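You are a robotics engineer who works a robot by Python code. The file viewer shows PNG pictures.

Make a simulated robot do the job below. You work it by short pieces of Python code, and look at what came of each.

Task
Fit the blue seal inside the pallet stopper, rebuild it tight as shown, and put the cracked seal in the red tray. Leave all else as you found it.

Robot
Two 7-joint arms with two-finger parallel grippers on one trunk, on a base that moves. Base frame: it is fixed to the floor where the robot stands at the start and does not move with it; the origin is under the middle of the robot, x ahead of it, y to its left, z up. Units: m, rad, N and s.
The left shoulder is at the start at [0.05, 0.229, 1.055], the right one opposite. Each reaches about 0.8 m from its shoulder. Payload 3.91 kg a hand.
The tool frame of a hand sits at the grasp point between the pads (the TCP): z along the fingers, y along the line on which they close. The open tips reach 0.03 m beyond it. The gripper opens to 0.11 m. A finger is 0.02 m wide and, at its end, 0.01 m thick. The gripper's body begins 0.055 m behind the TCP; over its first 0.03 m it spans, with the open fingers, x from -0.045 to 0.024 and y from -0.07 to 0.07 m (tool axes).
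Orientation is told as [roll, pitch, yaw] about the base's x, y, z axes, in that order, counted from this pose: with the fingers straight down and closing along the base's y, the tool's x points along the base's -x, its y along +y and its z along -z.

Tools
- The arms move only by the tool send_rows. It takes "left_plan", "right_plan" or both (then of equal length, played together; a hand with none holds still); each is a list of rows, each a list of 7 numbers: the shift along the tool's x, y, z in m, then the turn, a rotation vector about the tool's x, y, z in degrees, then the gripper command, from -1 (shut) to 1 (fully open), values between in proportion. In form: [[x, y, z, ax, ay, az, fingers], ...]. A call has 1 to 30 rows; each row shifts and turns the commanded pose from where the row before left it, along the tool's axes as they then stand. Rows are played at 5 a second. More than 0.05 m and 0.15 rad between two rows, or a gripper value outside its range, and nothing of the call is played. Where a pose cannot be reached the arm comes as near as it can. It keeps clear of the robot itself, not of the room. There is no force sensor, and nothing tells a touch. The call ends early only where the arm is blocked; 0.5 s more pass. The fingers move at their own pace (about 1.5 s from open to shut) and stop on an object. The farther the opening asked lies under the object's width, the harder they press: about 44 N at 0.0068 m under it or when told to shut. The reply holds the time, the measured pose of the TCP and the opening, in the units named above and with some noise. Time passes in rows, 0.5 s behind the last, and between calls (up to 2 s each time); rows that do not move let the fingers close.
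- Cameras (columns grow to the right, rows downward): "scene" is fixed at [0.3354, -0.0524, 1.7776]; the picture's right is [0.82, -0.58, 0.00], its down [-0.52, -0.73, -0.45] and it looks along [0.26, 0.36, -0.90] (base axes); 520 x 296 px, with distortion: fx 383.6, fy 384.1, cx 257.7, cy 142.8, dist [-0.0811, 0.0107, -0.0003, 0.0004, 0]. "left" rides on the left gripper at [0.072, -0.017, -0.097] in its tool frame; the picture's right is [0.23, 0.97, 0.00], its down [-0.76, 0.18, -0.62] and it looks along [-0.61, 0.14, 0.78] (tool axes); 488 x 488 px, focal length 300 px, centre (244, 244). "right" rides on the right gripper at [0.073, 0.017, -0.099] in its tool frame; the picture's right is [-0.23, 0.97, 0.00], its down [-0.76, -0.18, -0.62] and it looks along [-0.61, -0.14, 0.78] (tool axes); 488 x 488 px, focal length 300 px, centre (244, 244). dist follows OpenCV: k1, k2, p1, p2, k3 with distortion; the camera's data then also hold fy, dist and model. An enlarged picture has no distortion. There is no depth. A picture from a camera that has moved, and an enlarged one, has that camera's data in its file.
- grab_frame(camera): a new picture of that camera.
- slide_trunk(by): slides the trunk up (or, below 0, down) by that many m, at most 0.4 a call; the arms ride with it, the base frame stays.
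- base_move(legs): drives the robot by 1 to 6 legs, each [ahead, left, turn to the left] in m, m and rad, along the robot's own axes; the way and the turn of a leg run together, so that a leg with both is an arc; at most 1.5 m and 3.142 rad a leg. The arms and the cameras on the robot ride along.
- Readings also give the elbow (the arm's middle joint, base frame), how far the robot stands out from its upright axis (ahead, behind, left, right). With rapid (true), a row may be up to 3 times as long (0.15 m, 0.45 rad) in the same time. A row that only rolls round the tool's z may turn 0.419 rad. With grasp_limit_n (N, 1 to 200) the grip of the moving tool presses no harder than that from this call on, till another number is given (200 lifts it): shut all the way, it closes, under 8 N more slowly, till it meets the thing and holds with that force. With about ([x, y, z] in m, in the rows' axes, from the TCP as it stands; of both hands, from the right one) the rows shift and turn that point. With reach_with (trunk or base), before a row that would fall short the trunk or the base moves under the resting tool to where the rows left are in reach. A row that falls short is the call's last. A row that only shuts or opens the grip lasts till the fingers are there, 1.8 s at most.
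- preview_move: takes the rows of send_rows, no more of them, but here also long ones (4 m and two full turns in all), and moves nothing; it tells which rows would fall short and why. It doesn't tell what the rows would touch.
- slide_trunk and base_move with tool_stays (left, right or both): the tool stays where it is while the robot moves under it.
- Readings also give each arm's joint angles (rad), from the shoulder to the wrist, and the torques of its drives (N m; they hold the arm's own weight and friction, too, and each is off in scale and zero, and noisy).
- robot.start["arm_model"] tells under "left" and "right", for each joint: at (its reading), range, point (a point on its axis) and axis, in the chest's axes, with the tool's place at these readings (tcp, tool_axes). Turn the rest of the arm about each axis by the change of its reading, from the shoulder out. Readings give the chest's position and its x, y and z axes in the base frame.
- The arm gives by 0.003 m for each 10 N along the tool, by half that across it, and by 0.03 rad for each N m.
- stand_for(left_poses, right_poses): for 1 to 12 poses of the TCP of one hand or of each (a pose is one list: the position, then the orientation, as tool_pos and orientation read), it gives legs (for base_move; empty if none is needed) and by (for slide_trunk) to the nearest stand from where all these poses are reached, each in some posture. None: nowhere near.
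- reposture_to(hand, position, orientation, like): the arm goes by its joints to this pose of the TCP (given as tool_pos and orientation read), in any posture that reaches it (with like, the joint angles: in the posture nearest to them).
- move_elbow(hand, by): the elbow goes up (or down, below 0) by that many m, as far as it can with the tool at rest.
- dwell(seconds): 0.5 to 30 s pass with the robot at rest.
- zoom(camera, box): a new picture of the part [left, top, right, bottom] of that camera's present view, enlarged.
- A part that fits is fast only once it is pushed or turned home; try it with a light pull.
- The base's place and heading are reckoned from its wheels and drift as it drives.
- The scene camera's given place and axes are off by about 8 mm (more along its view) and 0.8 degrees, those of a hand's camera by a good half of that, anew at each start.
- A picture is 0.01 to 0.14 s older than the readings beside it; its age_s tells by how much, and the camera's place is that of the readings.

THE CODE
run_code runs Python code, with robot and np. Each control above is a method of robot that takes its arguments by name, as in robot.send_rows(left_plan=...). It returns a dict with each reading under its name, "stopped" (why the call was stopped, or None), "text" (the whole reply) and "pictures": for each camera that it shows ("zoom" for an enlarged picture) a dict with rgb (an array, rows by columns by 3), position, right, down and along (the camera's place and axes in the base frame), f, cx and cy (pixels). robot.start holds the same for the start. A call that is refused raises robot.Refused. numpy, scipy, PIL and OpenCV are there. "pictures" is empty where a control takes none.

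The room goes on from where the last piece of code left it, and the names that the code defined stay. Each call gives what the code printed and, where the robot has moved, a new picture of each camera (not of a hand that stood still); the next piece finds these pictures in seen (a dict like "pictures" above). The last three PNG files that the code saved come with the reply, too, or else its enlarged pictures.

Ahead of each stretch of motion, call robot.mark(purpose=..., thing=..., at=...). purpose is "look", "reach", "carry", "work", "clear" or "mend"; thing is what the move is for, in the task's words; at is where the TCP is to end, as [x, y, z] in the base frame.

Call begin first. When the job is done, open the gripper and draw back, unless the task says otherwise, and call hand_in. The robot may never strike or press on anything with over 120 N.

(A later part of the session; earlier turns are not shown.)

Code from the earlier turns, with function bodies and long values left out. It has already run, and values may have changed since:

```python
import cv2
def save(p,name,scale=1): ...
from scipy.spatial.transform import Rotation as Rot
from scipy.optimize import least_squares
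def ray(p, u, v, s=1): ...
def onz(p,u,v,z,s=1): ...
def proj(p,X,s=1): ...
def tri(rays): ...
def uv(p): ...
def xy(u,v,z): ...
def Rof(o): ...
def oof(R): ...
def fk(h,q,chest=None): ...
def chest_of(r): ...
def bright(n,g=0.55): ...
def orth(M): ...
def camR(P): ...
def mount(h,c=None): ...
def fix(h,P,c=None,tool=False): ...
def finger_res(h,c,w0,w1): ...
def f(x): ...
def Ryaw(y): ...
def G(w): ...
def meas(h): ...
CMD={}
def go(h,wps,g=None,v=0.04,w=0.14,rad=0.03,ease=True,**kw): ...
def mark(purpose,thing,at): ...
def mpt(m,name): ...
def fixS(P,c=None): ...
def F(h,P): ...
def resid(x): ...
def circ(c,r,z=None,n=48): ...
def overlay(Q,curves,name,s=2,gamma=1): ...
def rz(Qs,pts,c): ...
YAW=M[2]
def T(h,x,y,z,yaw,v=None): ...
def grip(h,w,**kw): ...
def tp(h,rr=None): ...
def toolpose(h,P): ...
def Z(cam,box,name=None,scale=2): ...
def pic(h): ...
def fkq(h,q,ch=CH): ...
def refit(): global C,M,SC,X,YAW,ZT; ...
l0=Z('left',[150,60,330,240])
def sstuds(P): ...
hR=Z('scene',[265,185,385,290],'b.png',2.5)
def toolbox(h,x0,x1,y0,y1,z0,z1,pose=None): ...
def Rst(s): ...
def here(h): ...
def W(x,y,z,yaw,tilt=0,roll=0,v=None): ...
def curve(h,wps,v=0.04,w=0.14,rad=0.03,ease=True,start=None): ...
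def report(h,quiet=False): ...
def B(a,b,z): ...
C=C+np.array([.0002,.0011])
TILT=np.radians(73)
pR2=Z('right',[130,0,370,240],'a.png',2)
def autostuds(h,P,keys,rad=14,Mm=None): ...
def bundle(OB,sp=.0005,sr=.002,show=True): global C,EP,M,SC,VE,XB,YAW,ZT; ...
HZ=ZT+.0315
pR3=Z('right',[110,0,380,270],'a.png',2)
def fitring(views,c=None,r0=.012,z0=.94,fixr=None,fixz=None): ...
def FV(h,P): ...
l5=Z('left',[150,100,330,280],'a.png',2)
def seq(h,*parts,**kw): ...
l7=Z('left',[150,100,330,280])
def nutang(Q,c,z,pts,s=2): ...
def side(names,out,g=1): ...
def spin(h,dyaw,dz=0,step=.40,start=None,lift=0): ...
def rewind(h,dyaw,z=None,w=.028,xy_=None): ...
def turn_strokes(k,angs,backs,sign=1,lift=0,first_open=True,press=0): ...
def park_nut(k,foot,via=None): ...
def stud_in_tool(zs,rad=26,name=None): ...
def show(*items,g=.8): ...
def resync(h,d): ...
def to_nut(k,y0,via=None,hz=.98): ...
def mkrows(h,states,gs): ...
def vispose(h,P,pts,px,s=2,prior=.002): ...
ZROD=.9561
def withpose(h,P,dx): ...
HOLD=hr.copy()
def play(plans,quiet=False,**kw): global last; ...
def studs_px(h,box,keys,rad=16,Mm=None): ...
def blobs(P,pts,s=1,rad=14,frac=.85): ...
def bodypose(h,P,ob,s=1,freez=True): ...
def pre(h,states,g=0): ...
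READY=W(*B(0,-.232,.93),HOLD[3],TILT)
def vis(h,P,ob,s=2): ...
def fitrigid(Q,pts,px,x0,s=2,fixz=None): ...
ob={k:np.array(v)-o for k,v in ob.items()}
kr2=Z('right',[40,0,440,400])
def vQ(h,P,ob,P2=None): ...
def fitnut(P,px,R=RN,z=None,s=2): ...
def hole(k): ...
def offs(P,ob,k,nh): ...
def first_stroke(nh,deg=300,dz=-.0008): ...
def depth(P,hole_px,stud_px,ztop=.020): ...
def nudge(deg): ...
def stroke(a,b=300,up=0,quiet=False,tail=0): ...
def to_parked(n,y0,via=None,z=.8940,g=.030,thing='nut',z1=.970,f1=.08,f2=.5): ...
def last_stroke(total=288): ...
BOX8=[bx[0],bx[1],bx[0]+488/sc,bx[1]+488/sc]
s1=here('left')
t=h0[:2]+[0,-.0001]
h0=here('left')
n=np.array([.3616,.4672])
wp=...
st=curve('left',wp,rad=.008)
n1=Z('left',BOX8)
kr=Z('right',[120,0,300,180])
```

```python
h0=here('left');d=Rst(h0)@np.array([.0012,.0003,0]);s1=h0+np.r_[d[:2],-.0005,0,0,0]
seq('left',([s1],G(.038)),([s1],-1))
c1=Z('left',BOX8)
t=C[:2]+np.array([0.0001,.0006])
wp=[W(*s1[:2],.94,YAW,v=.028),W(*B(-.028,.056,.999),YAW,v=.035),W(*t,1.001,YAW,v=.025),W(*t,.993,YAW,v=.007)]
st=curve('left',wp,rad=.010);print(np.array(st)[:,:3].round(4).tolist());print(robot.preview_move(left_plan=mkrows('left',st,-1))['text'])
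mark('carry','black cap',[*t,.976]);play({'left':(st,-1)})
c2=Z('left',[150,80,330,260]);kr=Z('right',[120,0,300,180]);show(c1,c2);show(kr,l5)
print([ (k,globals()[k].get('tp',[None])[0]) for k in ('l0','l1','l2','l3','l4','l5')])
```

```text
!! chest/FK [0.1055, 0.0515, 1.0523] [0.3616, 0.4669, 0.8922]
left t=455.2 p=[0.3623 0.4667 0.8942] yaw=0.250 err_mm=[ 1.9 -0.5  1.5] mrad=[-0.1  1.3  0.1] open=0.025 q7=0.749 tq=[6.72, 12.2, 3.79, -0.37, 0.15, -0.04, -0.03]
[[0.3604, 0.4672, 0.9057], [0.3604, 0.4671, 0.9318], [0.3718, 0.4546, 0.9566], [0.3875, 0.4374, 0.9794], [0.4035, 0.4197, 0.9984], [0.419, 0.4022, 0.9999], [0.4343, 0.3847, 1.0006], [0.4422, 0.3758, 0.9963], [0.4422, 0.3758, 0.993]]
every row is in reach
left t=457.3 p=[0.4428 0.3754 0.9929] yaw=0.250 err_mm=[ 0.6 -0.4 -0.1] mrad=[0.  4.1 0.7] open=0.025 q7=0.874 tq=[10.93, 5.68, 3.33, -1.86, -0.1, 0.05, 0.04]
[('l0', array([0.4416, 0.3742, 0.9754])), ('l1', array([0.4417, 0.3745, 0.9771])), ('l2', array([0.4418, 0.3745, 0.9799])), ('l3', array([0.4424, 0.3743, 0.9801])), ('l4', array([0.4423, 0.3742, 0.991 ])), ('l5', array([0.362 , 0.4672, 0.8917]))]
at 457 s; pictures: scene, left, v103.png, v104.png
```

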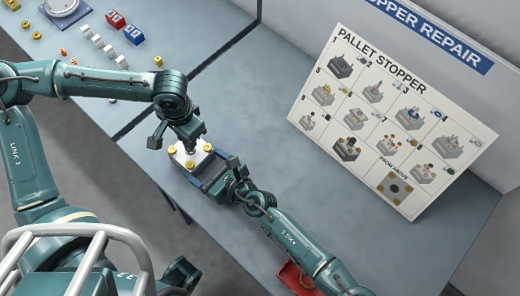

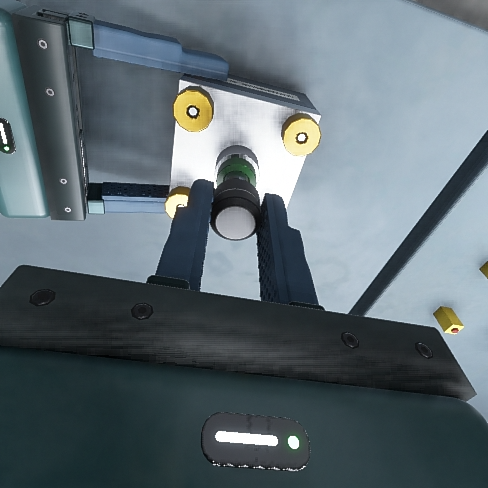

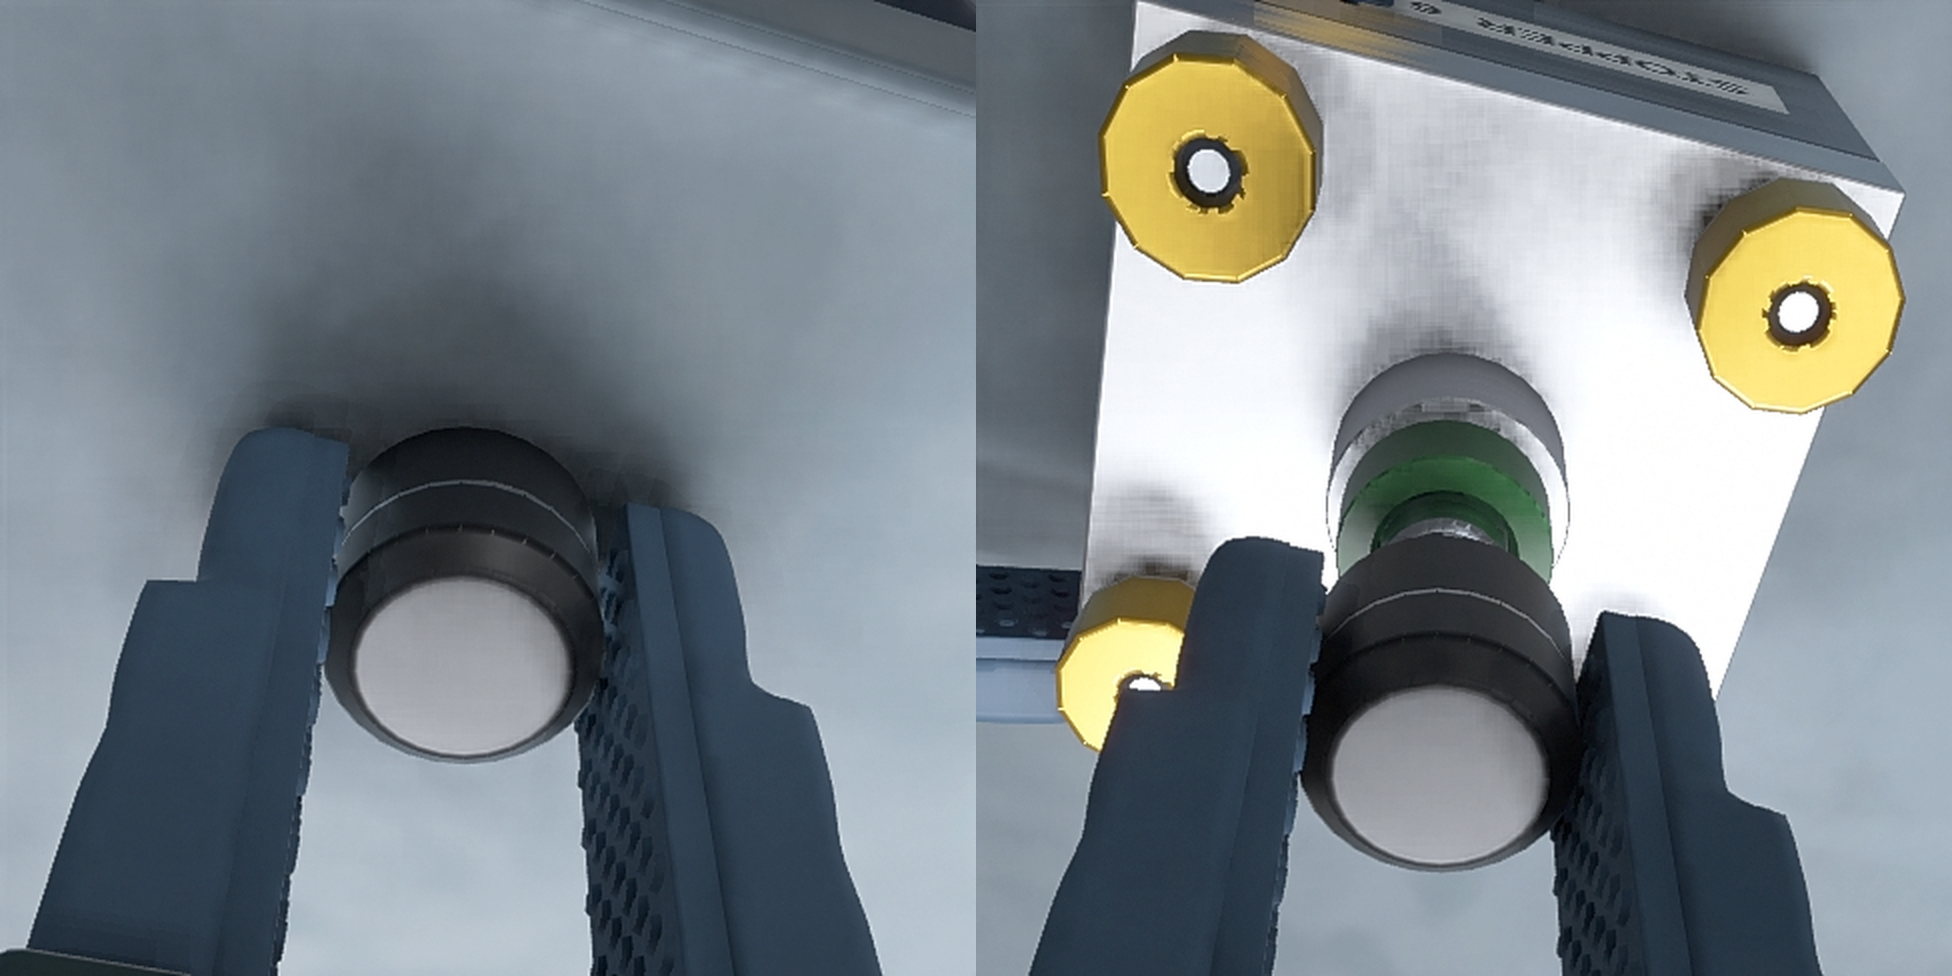

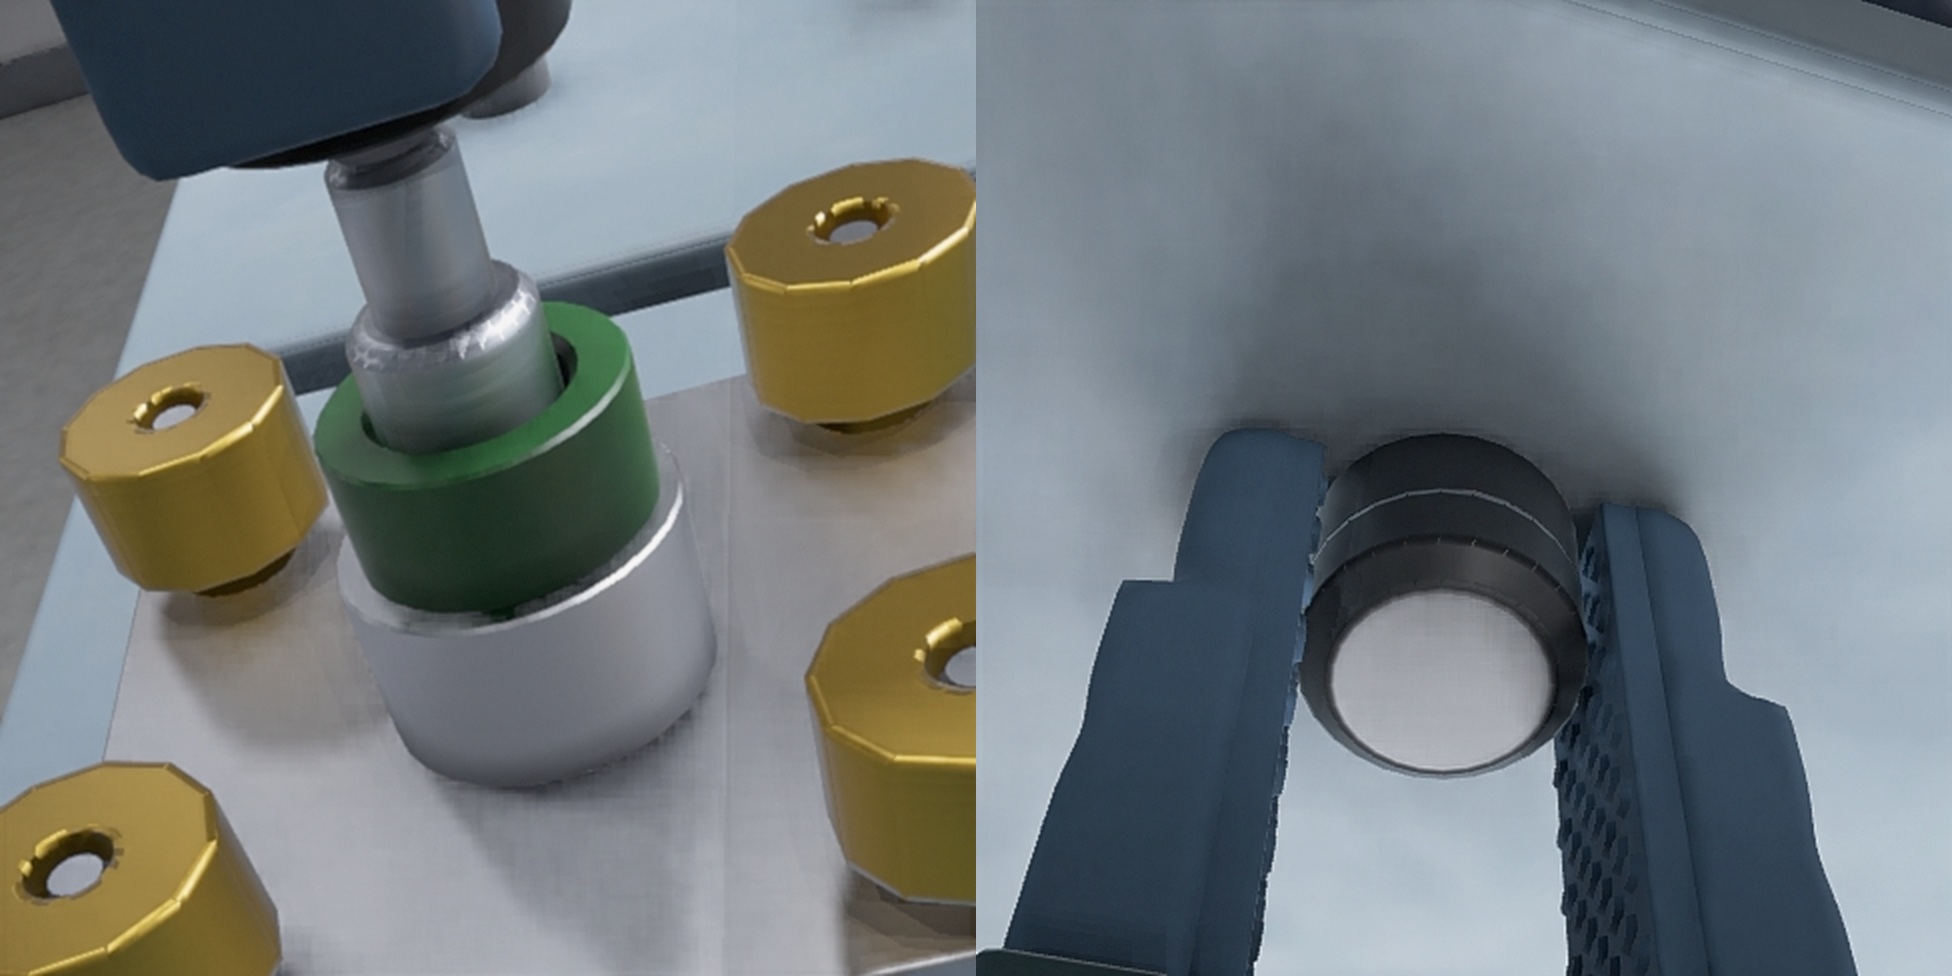

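```python
def disc(P,guess,thr=None):
    a=P['rgb'].astype(float).mean(2);u,v=int(guess[0]/2),int(guess[1]/2);thr=(a[v-5:v+5,u-5:u+5].mean()+50)/2
    n,lab=cv2.connectedComponents((a>thr).astype(np.uint8));m=(lab==lab[v,u]).astype(np.uint8)
    cs,_=cv2.findContours(m,cv2.RETR_EXTERNAL,cv2.CHAIN_APPROX_NONE);return (cs[0][:,0,:]+.5)*2
def discfit(P,pts,r=None,z=None):
    Qt=fix('left',P,tool=True);R_=[ray(Qt,*p,2) for p in pts[::4]]
    def f(x):
        zz=x[2] if z is None else z;rr=x[3] if r is None else r
        g=np.array([o+d*(zz-o[2])/d[2] for o,d in R_]);return np.r_[(np.linalg.norm(g[:,:2]-x[:2],axis=1)-rr)*1e3,(x[2]-.009)*1e-3,(x[3]-.009)*1e-3]
    s=least_squares(f,[0,0,.009,.009],x_scale=.001);return s.x*1e3,s.fun.std()
pr=disc(l5,(467,680));x5,e=discfit(l5,pr,z=.0084);print(x5,e)
pn=disc(c2,(463,775));xn,e=discfit(c2,pn,r=x5[3]/1e3);print(xn,e)
pn1=disc(c1,(463,665));xn1,e=discfit(c1,pn1,r=x5[3]/1e3);print(xn1,e)
obs={'stud NR':(233,171),'stud NL':(823,311),'cover NL':(929,192),'base NL':(841,76),'btop NL':(903,161)}
p,x,res=vis('left',c2,obs);print(p,x,res.round(1))
R_=Rot.from_rotvec(x[3:]).as_matrix()@c2['tp'][1];foot=p+R_@np.r_[xn[:2]/1e3,xn[2]/1e3+.022];print('foot',foot)
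QR,x,res=vQ('right',kr2,ob,kr)
rod=np.array([.4423,.3751,ZROD])
overlay(QR,[circ(foot,.0128),circ(rod,.0045,z=.9545,n=24),circ(rod,.0045,z=.9455,n=24),circ(C,.0137,z=.930)],'o5.png')
Qc,x,res=vQ('left',c2,obs);overlay(Qc,[circ(rod,.0068,z=.9435,n=36),circ(C,.0137,z=.930),circ(foot,.0128)],'o6.png')
```

```text
[ 0.3799 -0.0533  9.      9.1097] 0.10272904180697368
[-1.2056 -0.0194 12.5672  9.    ] 0.11964361029914793
[-0.5936 -0.1445 11.8773  9.    ] 0.09693622165668299
[0.442  0.3749 0.9934] [-0.0008 -0.0006  0.0005  0.0007  0.0001 -0.0024] [-0.2 -0.2  0.  -0.2 -0.9  0.1  0.2  0.2  1.   0.1]
foot [0.443  0.3752 0.9589]
at 457 s; pictures: o5.png, o6.png
```

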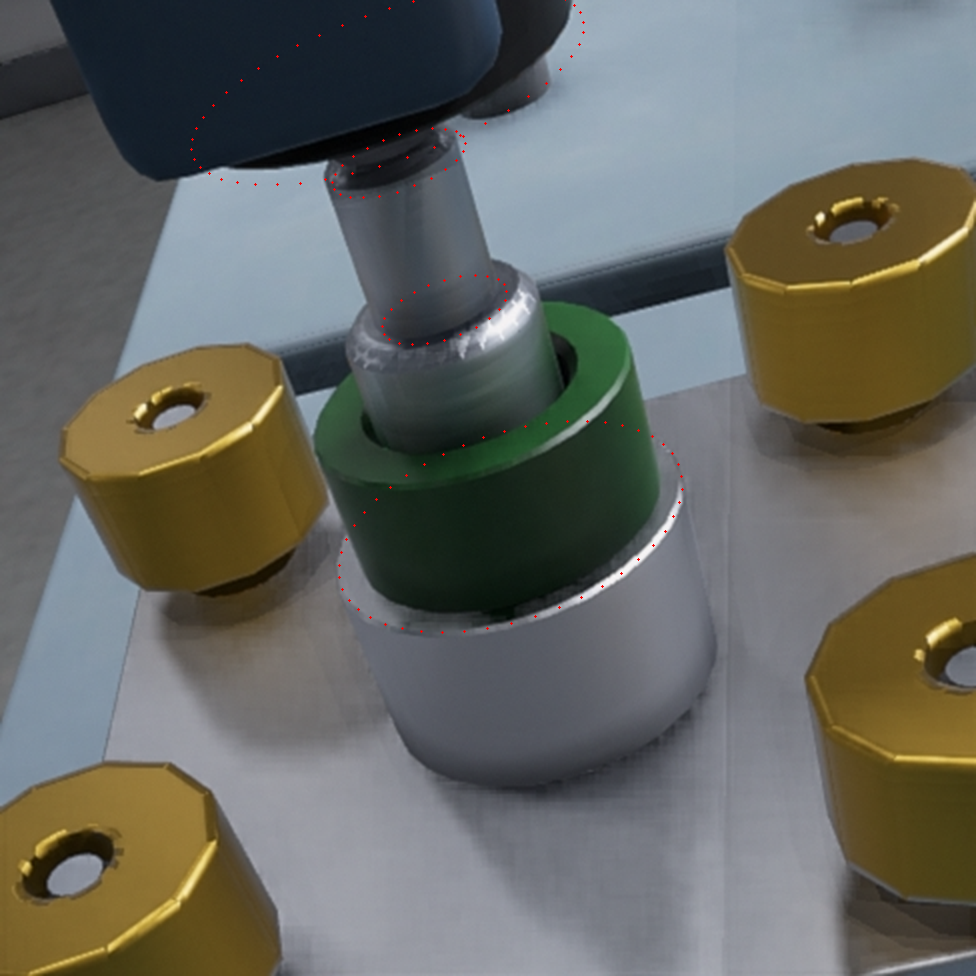

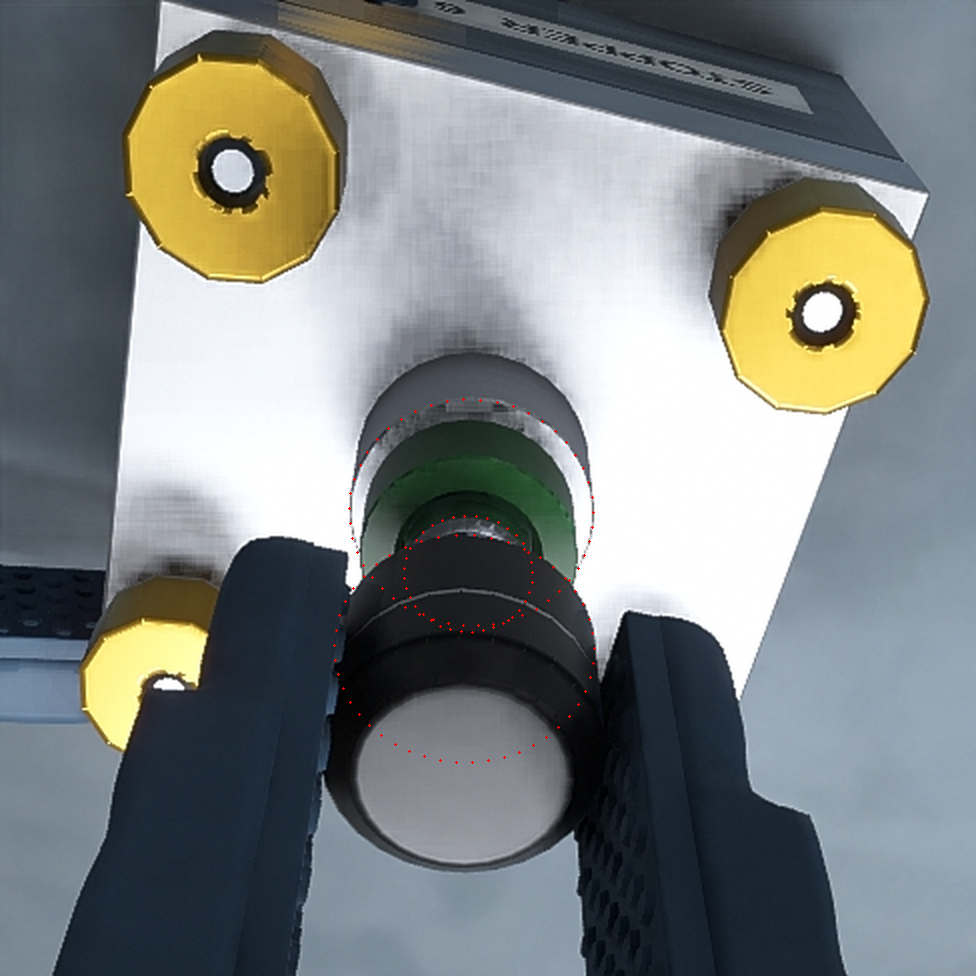

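```python
h0=here('left');t=h0[:2]+[-.0003,-.0001]
mark('work','black cap',[*t,.977])
go('left',[W(*t,.990,YAW,v=.003),W(*t,.982,YAW,v=.003)],rad=.0005)
c3=Z('left',[150,80,330,260]);kr=Z('right',[120,0,300,180]);show(c3,kr)
```

```text
left t=458.6 p=[0.4421 0.3749 0.9844] yaw=0.250 err_mm=[ 0.2 -0.8  2.4] mrad=[-1.3  2.   1.8] open=0.025 q7=0.883 tq=[8.92, 5.41, 1.91, -0.93, -0.12, -0.2, 0.02]
at 459 s; pictures: scene, left, v105.png
```

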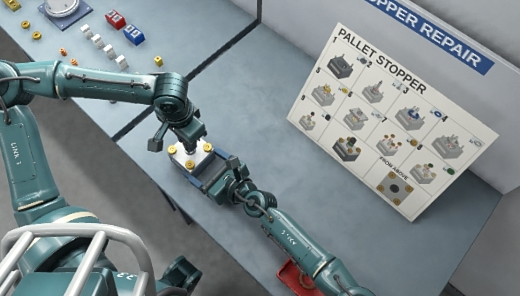

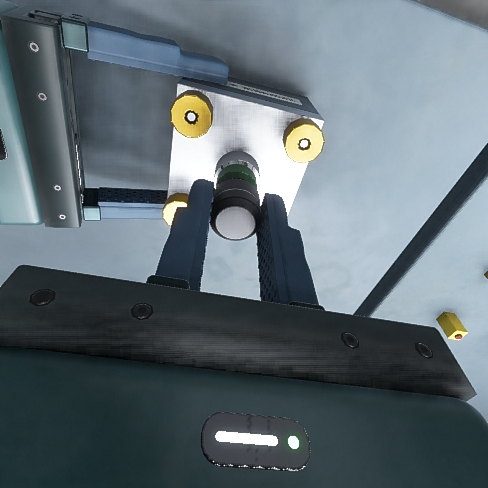

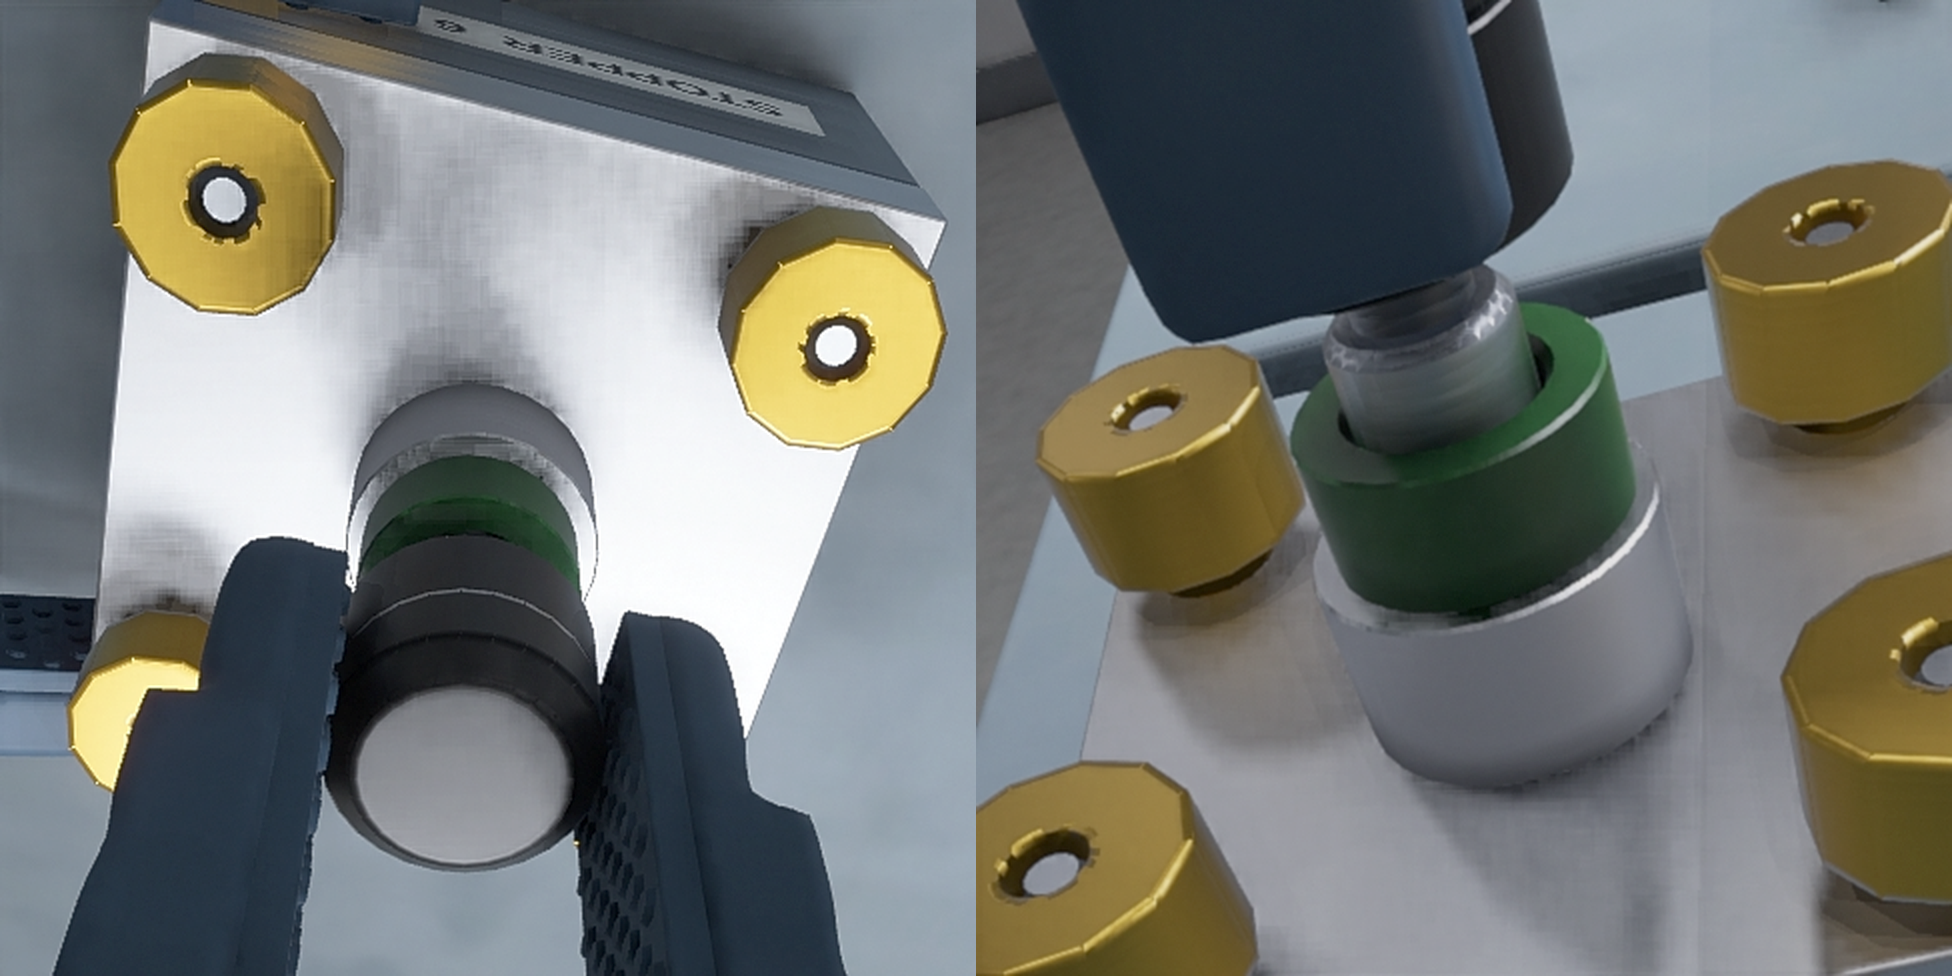

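```python
h0=here('left')
go('left',[W(*h0[:2],.9712,YAW,v=.003)])
c4=Z('left',[150,80,330,260]);kr=Z('right',[120,0,300,180]);show(c4,kr)
show(l0,pR3)
for k in ('pR2','pR3','pR4','pR5'): P=globals()[k];print(k,P['f'],P['cx'],P['cy'])
```

```text
left t=459.7 p=[0.4435 0.3752 0.9791] yaw=0.250 err_mm=[ 1.6 -0.5  7.9] mrad=[ 1.8 -2.   2.6] open=0.025 q7=0.888 tq=[4.25, 6.76, 0.77, 0.13, -0.04, 0.77, 0.03]
pR2 609.4 231.8 496.1
pR3 541.7 242.2 441.0
pR4 541.7 242.2 441.0
pR5 541.7 242.2 441.0
at 460 s; pictures: scene, left, v106.png, v107.png
```

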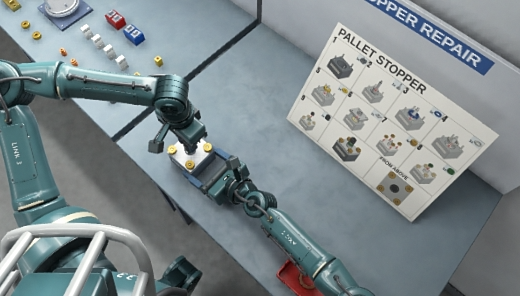

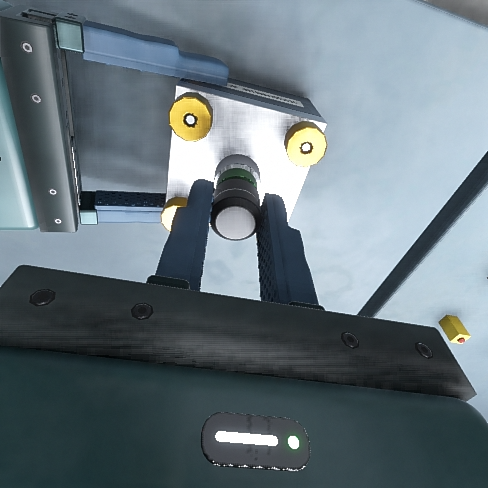

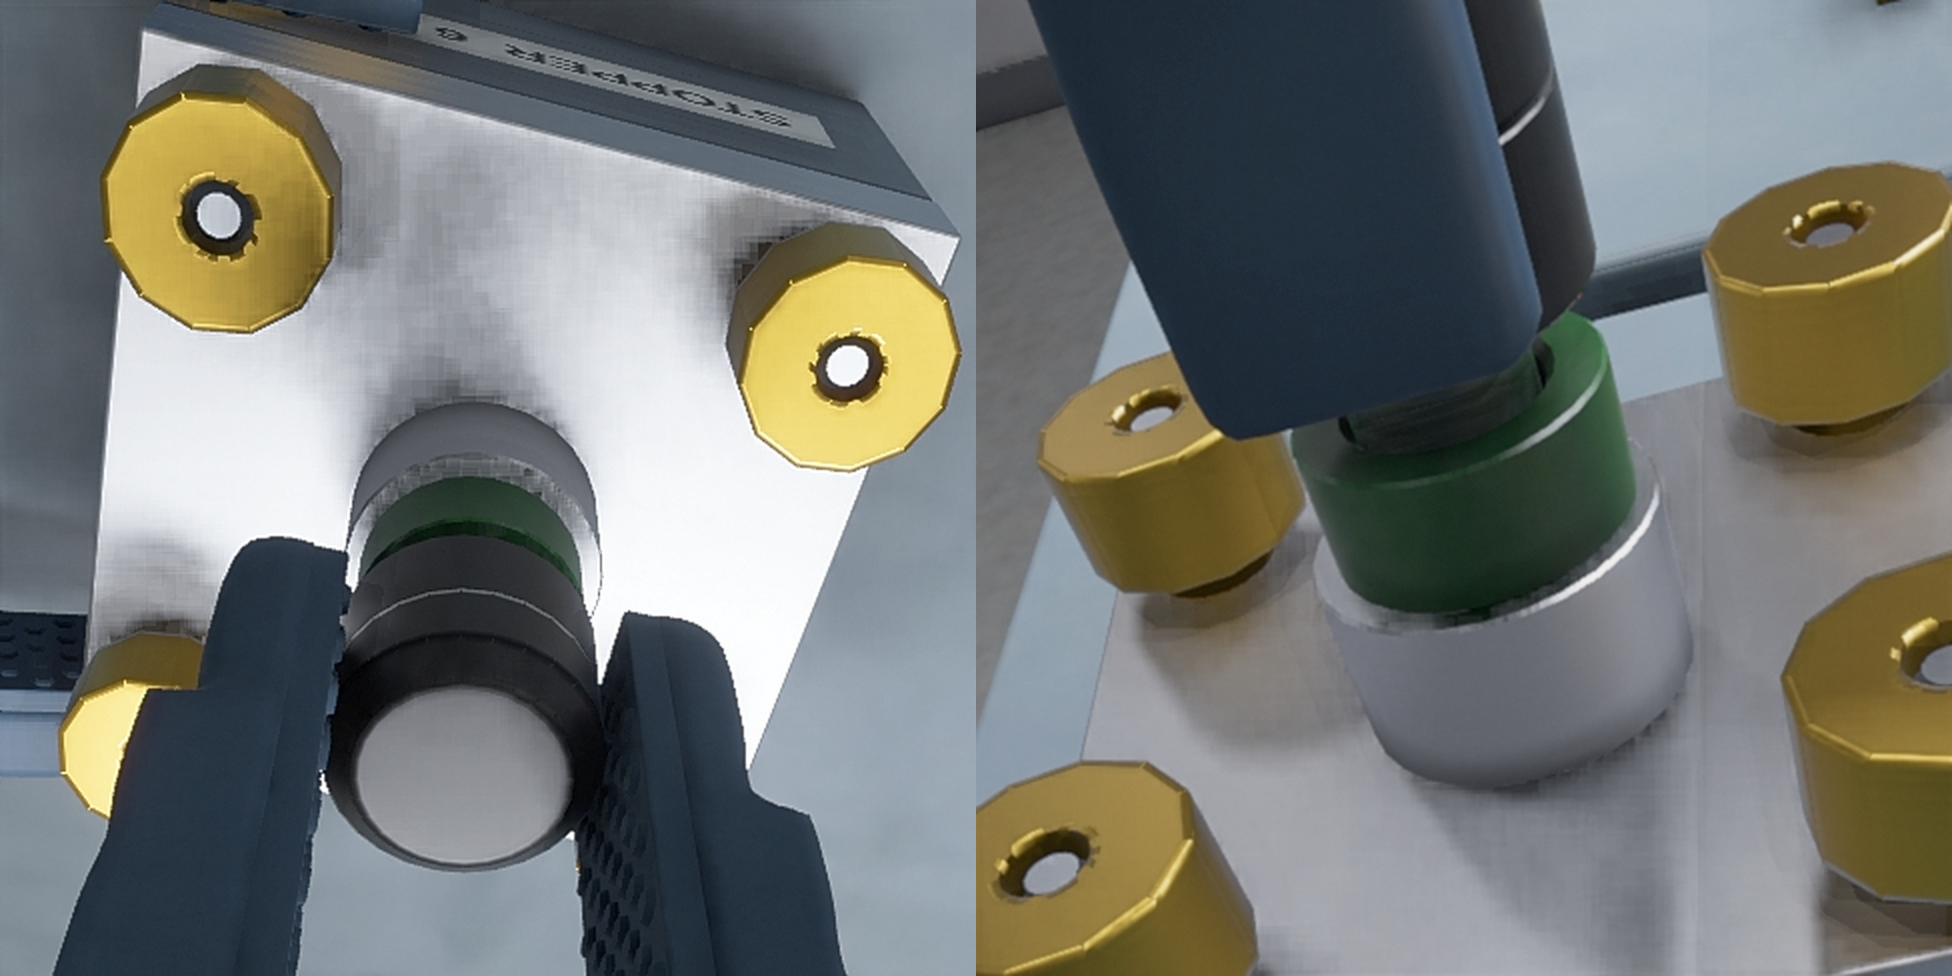

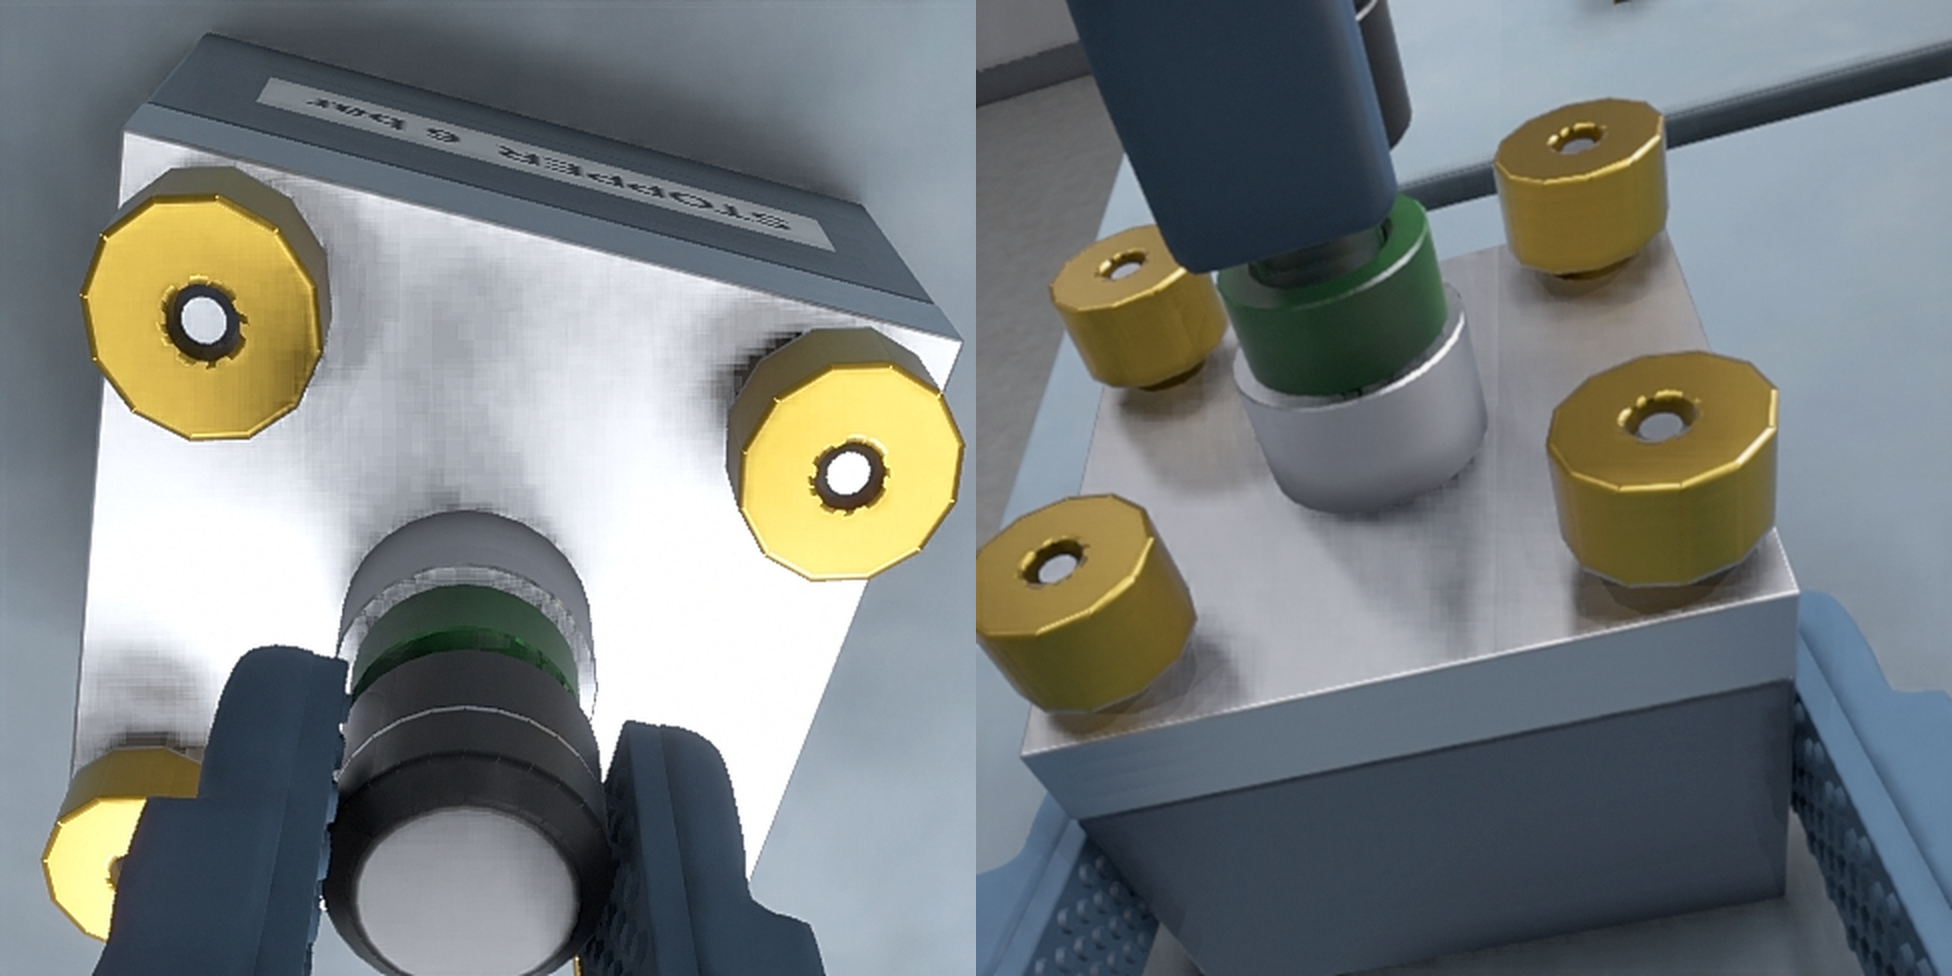

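```python
obs={'stud NR':(218,215),'stud NL':(847,366),'cover NL':(961,237),'base NL':(861,103),'btop NL':(932,200),'cover NR':(141,29)}
Qa,x,res=vQ('left',c4,obs);print(x,res.round(1))
obs0={'stud NR':(203,320),'stud NL':(848,473),'cover NL':(963,340),'base NL':(862,204),'btop NL':(935,305),'cover NR':(124,130),'base NR':(207,33)}
Qb,x,res=vQ('left',l0,obs0);print(x,res.round(1))
def zaxis(Q,px,r,c):
    f=lambda x:[proj(Q,circ(c,r,z=x[0],n=180),2)[:,1].min()-px]
    return least_squares(f,[.95],x_scale=.001).x[0]
for nm,Q,foot,seam in (('now',Qa,535,590),('orig',Qb,650,707)):
    print(nm,[round(zaxis(Q,v,.0128,C),4) for v in (foot,seam)])
show(pR2,hR)
```

```text
[-0.0021 -0.0007  0.0008  0.0008  0.0003  0.0012] [ 0.4  0.   0.5 -0.6 -1.4  0.   1.   0.1  0.5  0.5 -0.8 -0. ]
[ 0.0008  0.0014  0.0011 -0.0004 -0.002   0.0019] [ 0.8 -0.1  0.6 -0.8 -0.7  0.5  0.7  1.2  0.1 -0.6 -0.3 -0.  -1.3  0.2]
now [np.float64(0.9458), np.float64(0.9564)]
orig [np.float64(0.9464), np.float64(0.9571)]
at 460 s; pictures: none, as the robot has not moved
```

```python
h0=here('left')
mark('work','black cap',[*h0[:2],.982])
go('left',[W(*h0[:2],.9820,YAW,v=.004)])
c5=Z('left',[150,80,330,260]);kr5=Z('right',[120,0,300,180]);show(kr,kr5);show(c4,c5)
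```

```text
left t=460.8 p=[0.4421 0.3748 0.9813] yaw=0.250 err_mm=[ 0.2 -0.8 -0.7] mrad=[0.5 5.6 1.1] open=0.025 q7=0.883 tq=[12.6, 6.45, 4.43, -2.46, -0.06, 0.05, 0.01]
at 461 s; pictures: scene, v109.png, v110.png
```

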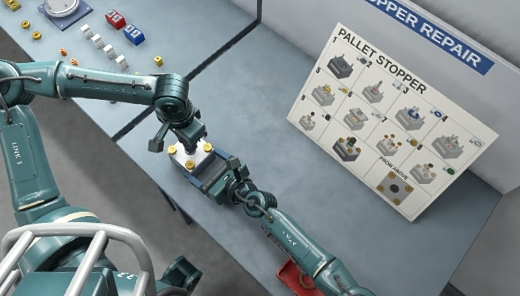

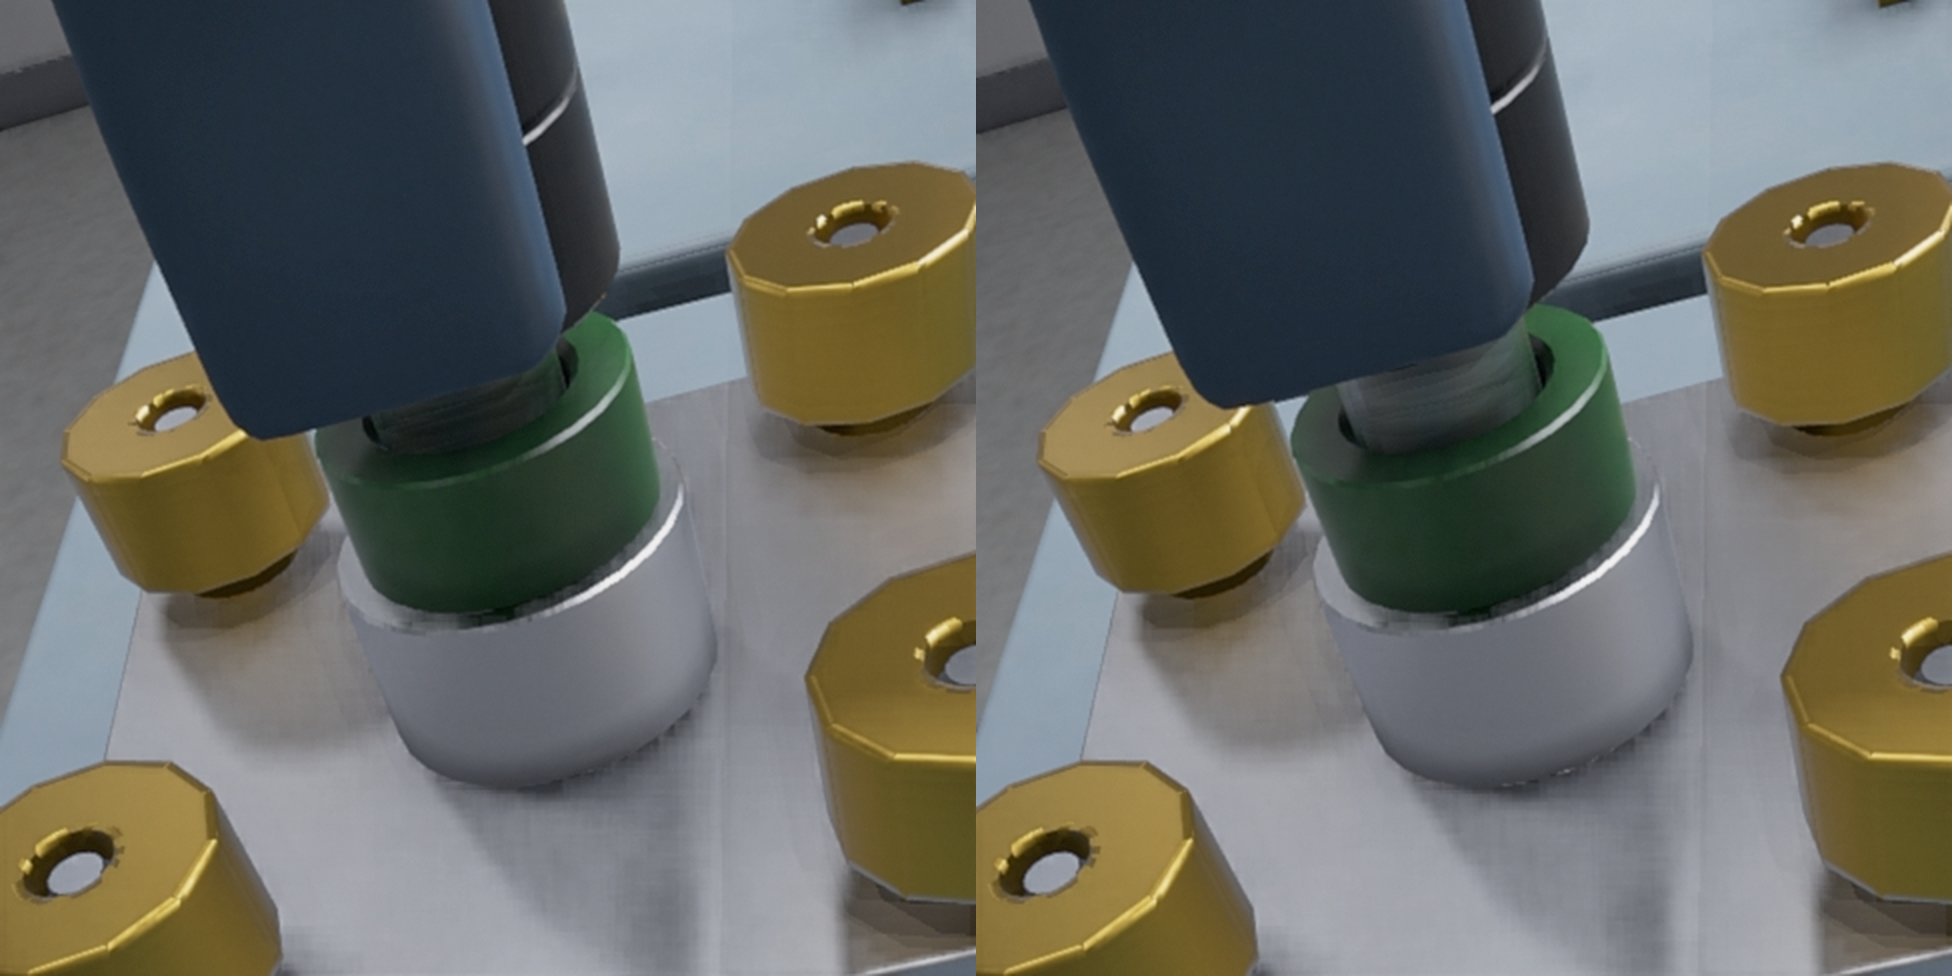

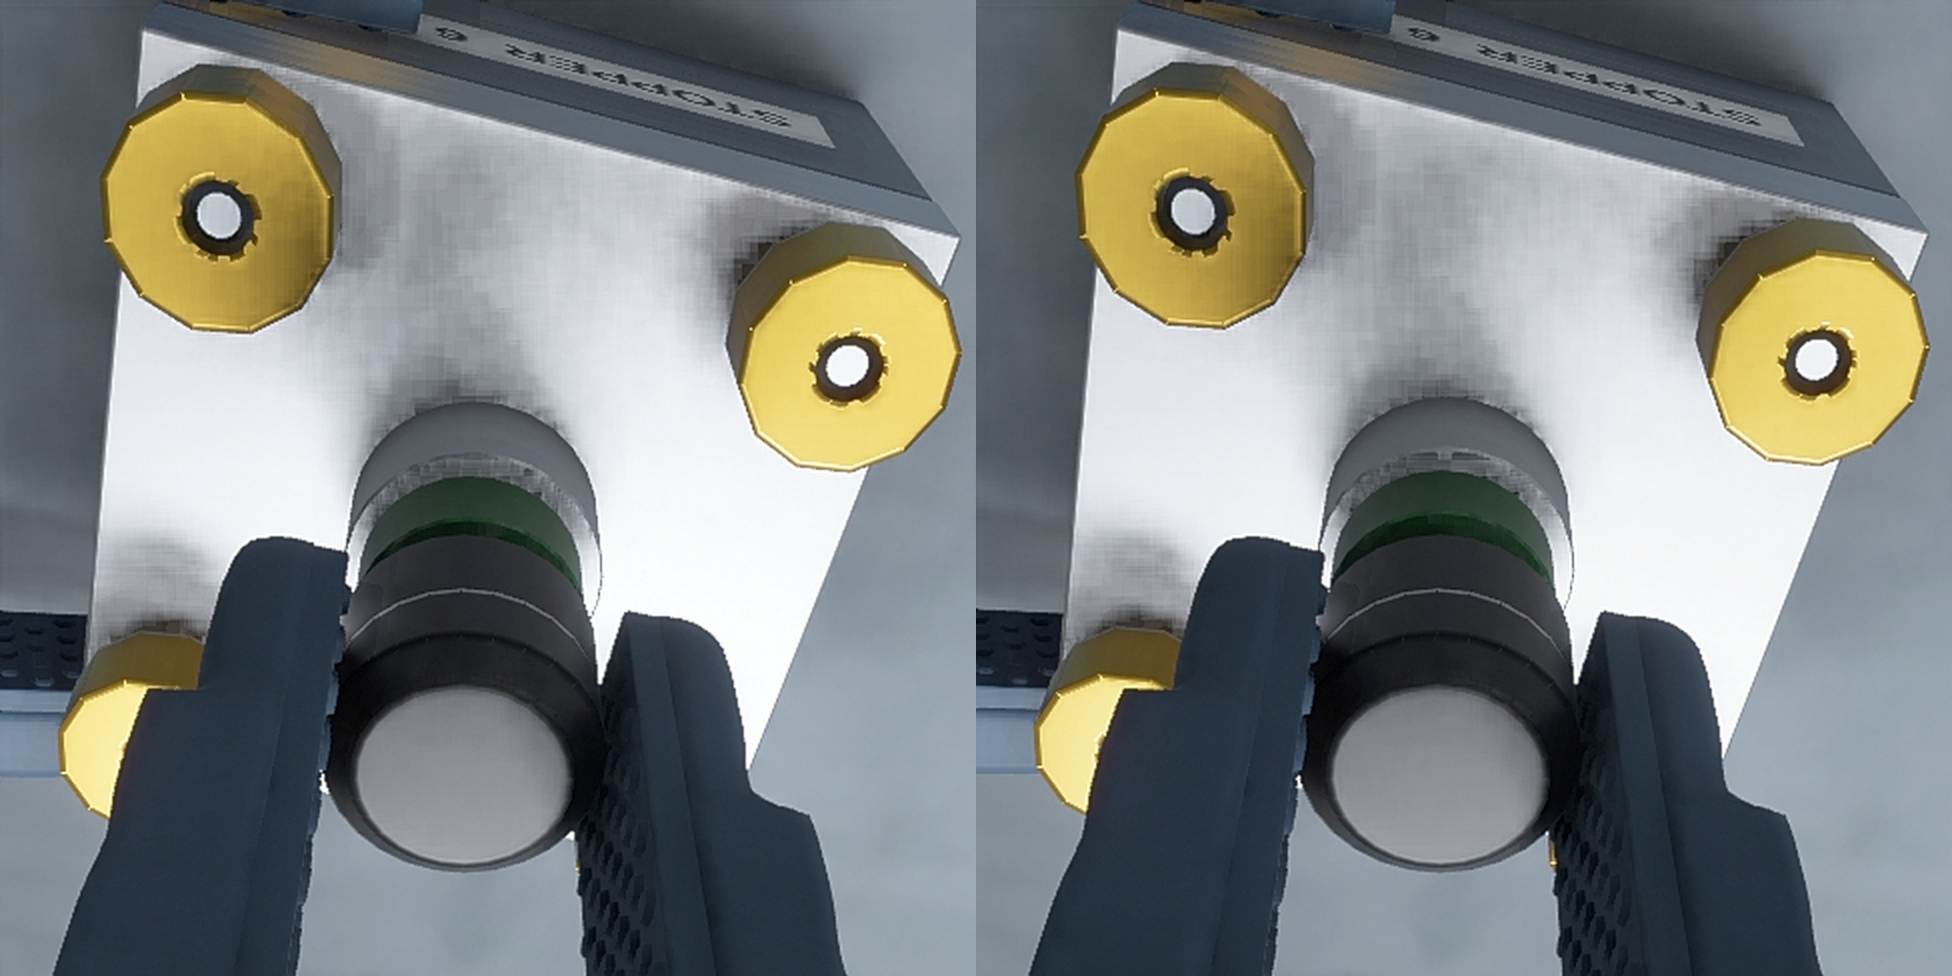

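```python
h0=here('left')
mark('work','black cap',[*h0[:2],.979])
go('left',[W(*h0[:2],.9725,YAW,v=.004)])
kr6=Z('right',[120,0,300,180]);show(kr,kr6)
print(CMD['right'],HOLD,READY,TILT,HZ)
print(robot.start['left_tool_pos'],robot.start['right_tool_pos'],robot.start['left_orientation'],robot.start['right_orientation'])
```

```text
left t=461.6 p=[0.4426 0.375  0.9784] yaw=0.250 err_mm=[ 0.8 -0.7  5.9] mrad=[ 0.8  0.8 -0.1] open=0.025 q7=0.885 tq=[6.38, 5.72, 0.81, 0.02, -0.14, 0.27, 0.03]
{'p': array([0.52, 0.  , 1.09]), 'yaw': 0.207, 'g': -1, 'err': array([ 0.0004,  0.0013,  0.0002,  0.0013, -0.002 , -0.0004]), 's': array([ 0.4546,  0.3282,  0.8926, -1.3194,  1.2741,  0.    ])} [ 0.4538  0.3278  0.8925 -1.3194  1.2741  0.    ] (array([ 0.4995,  0.1504,  0.93  , -1.3194,  1.2741,  0.    ]), None) 1.2740903539558606 0.8924544971012358
[0.3195, 0.4512, 1.0827] [0.352, 0.0257, 1.0897] [0.0, 0.0, 0.0] [0.0, 0.0, 0.001]
at 462 s; pictures: scene, v111.png
```

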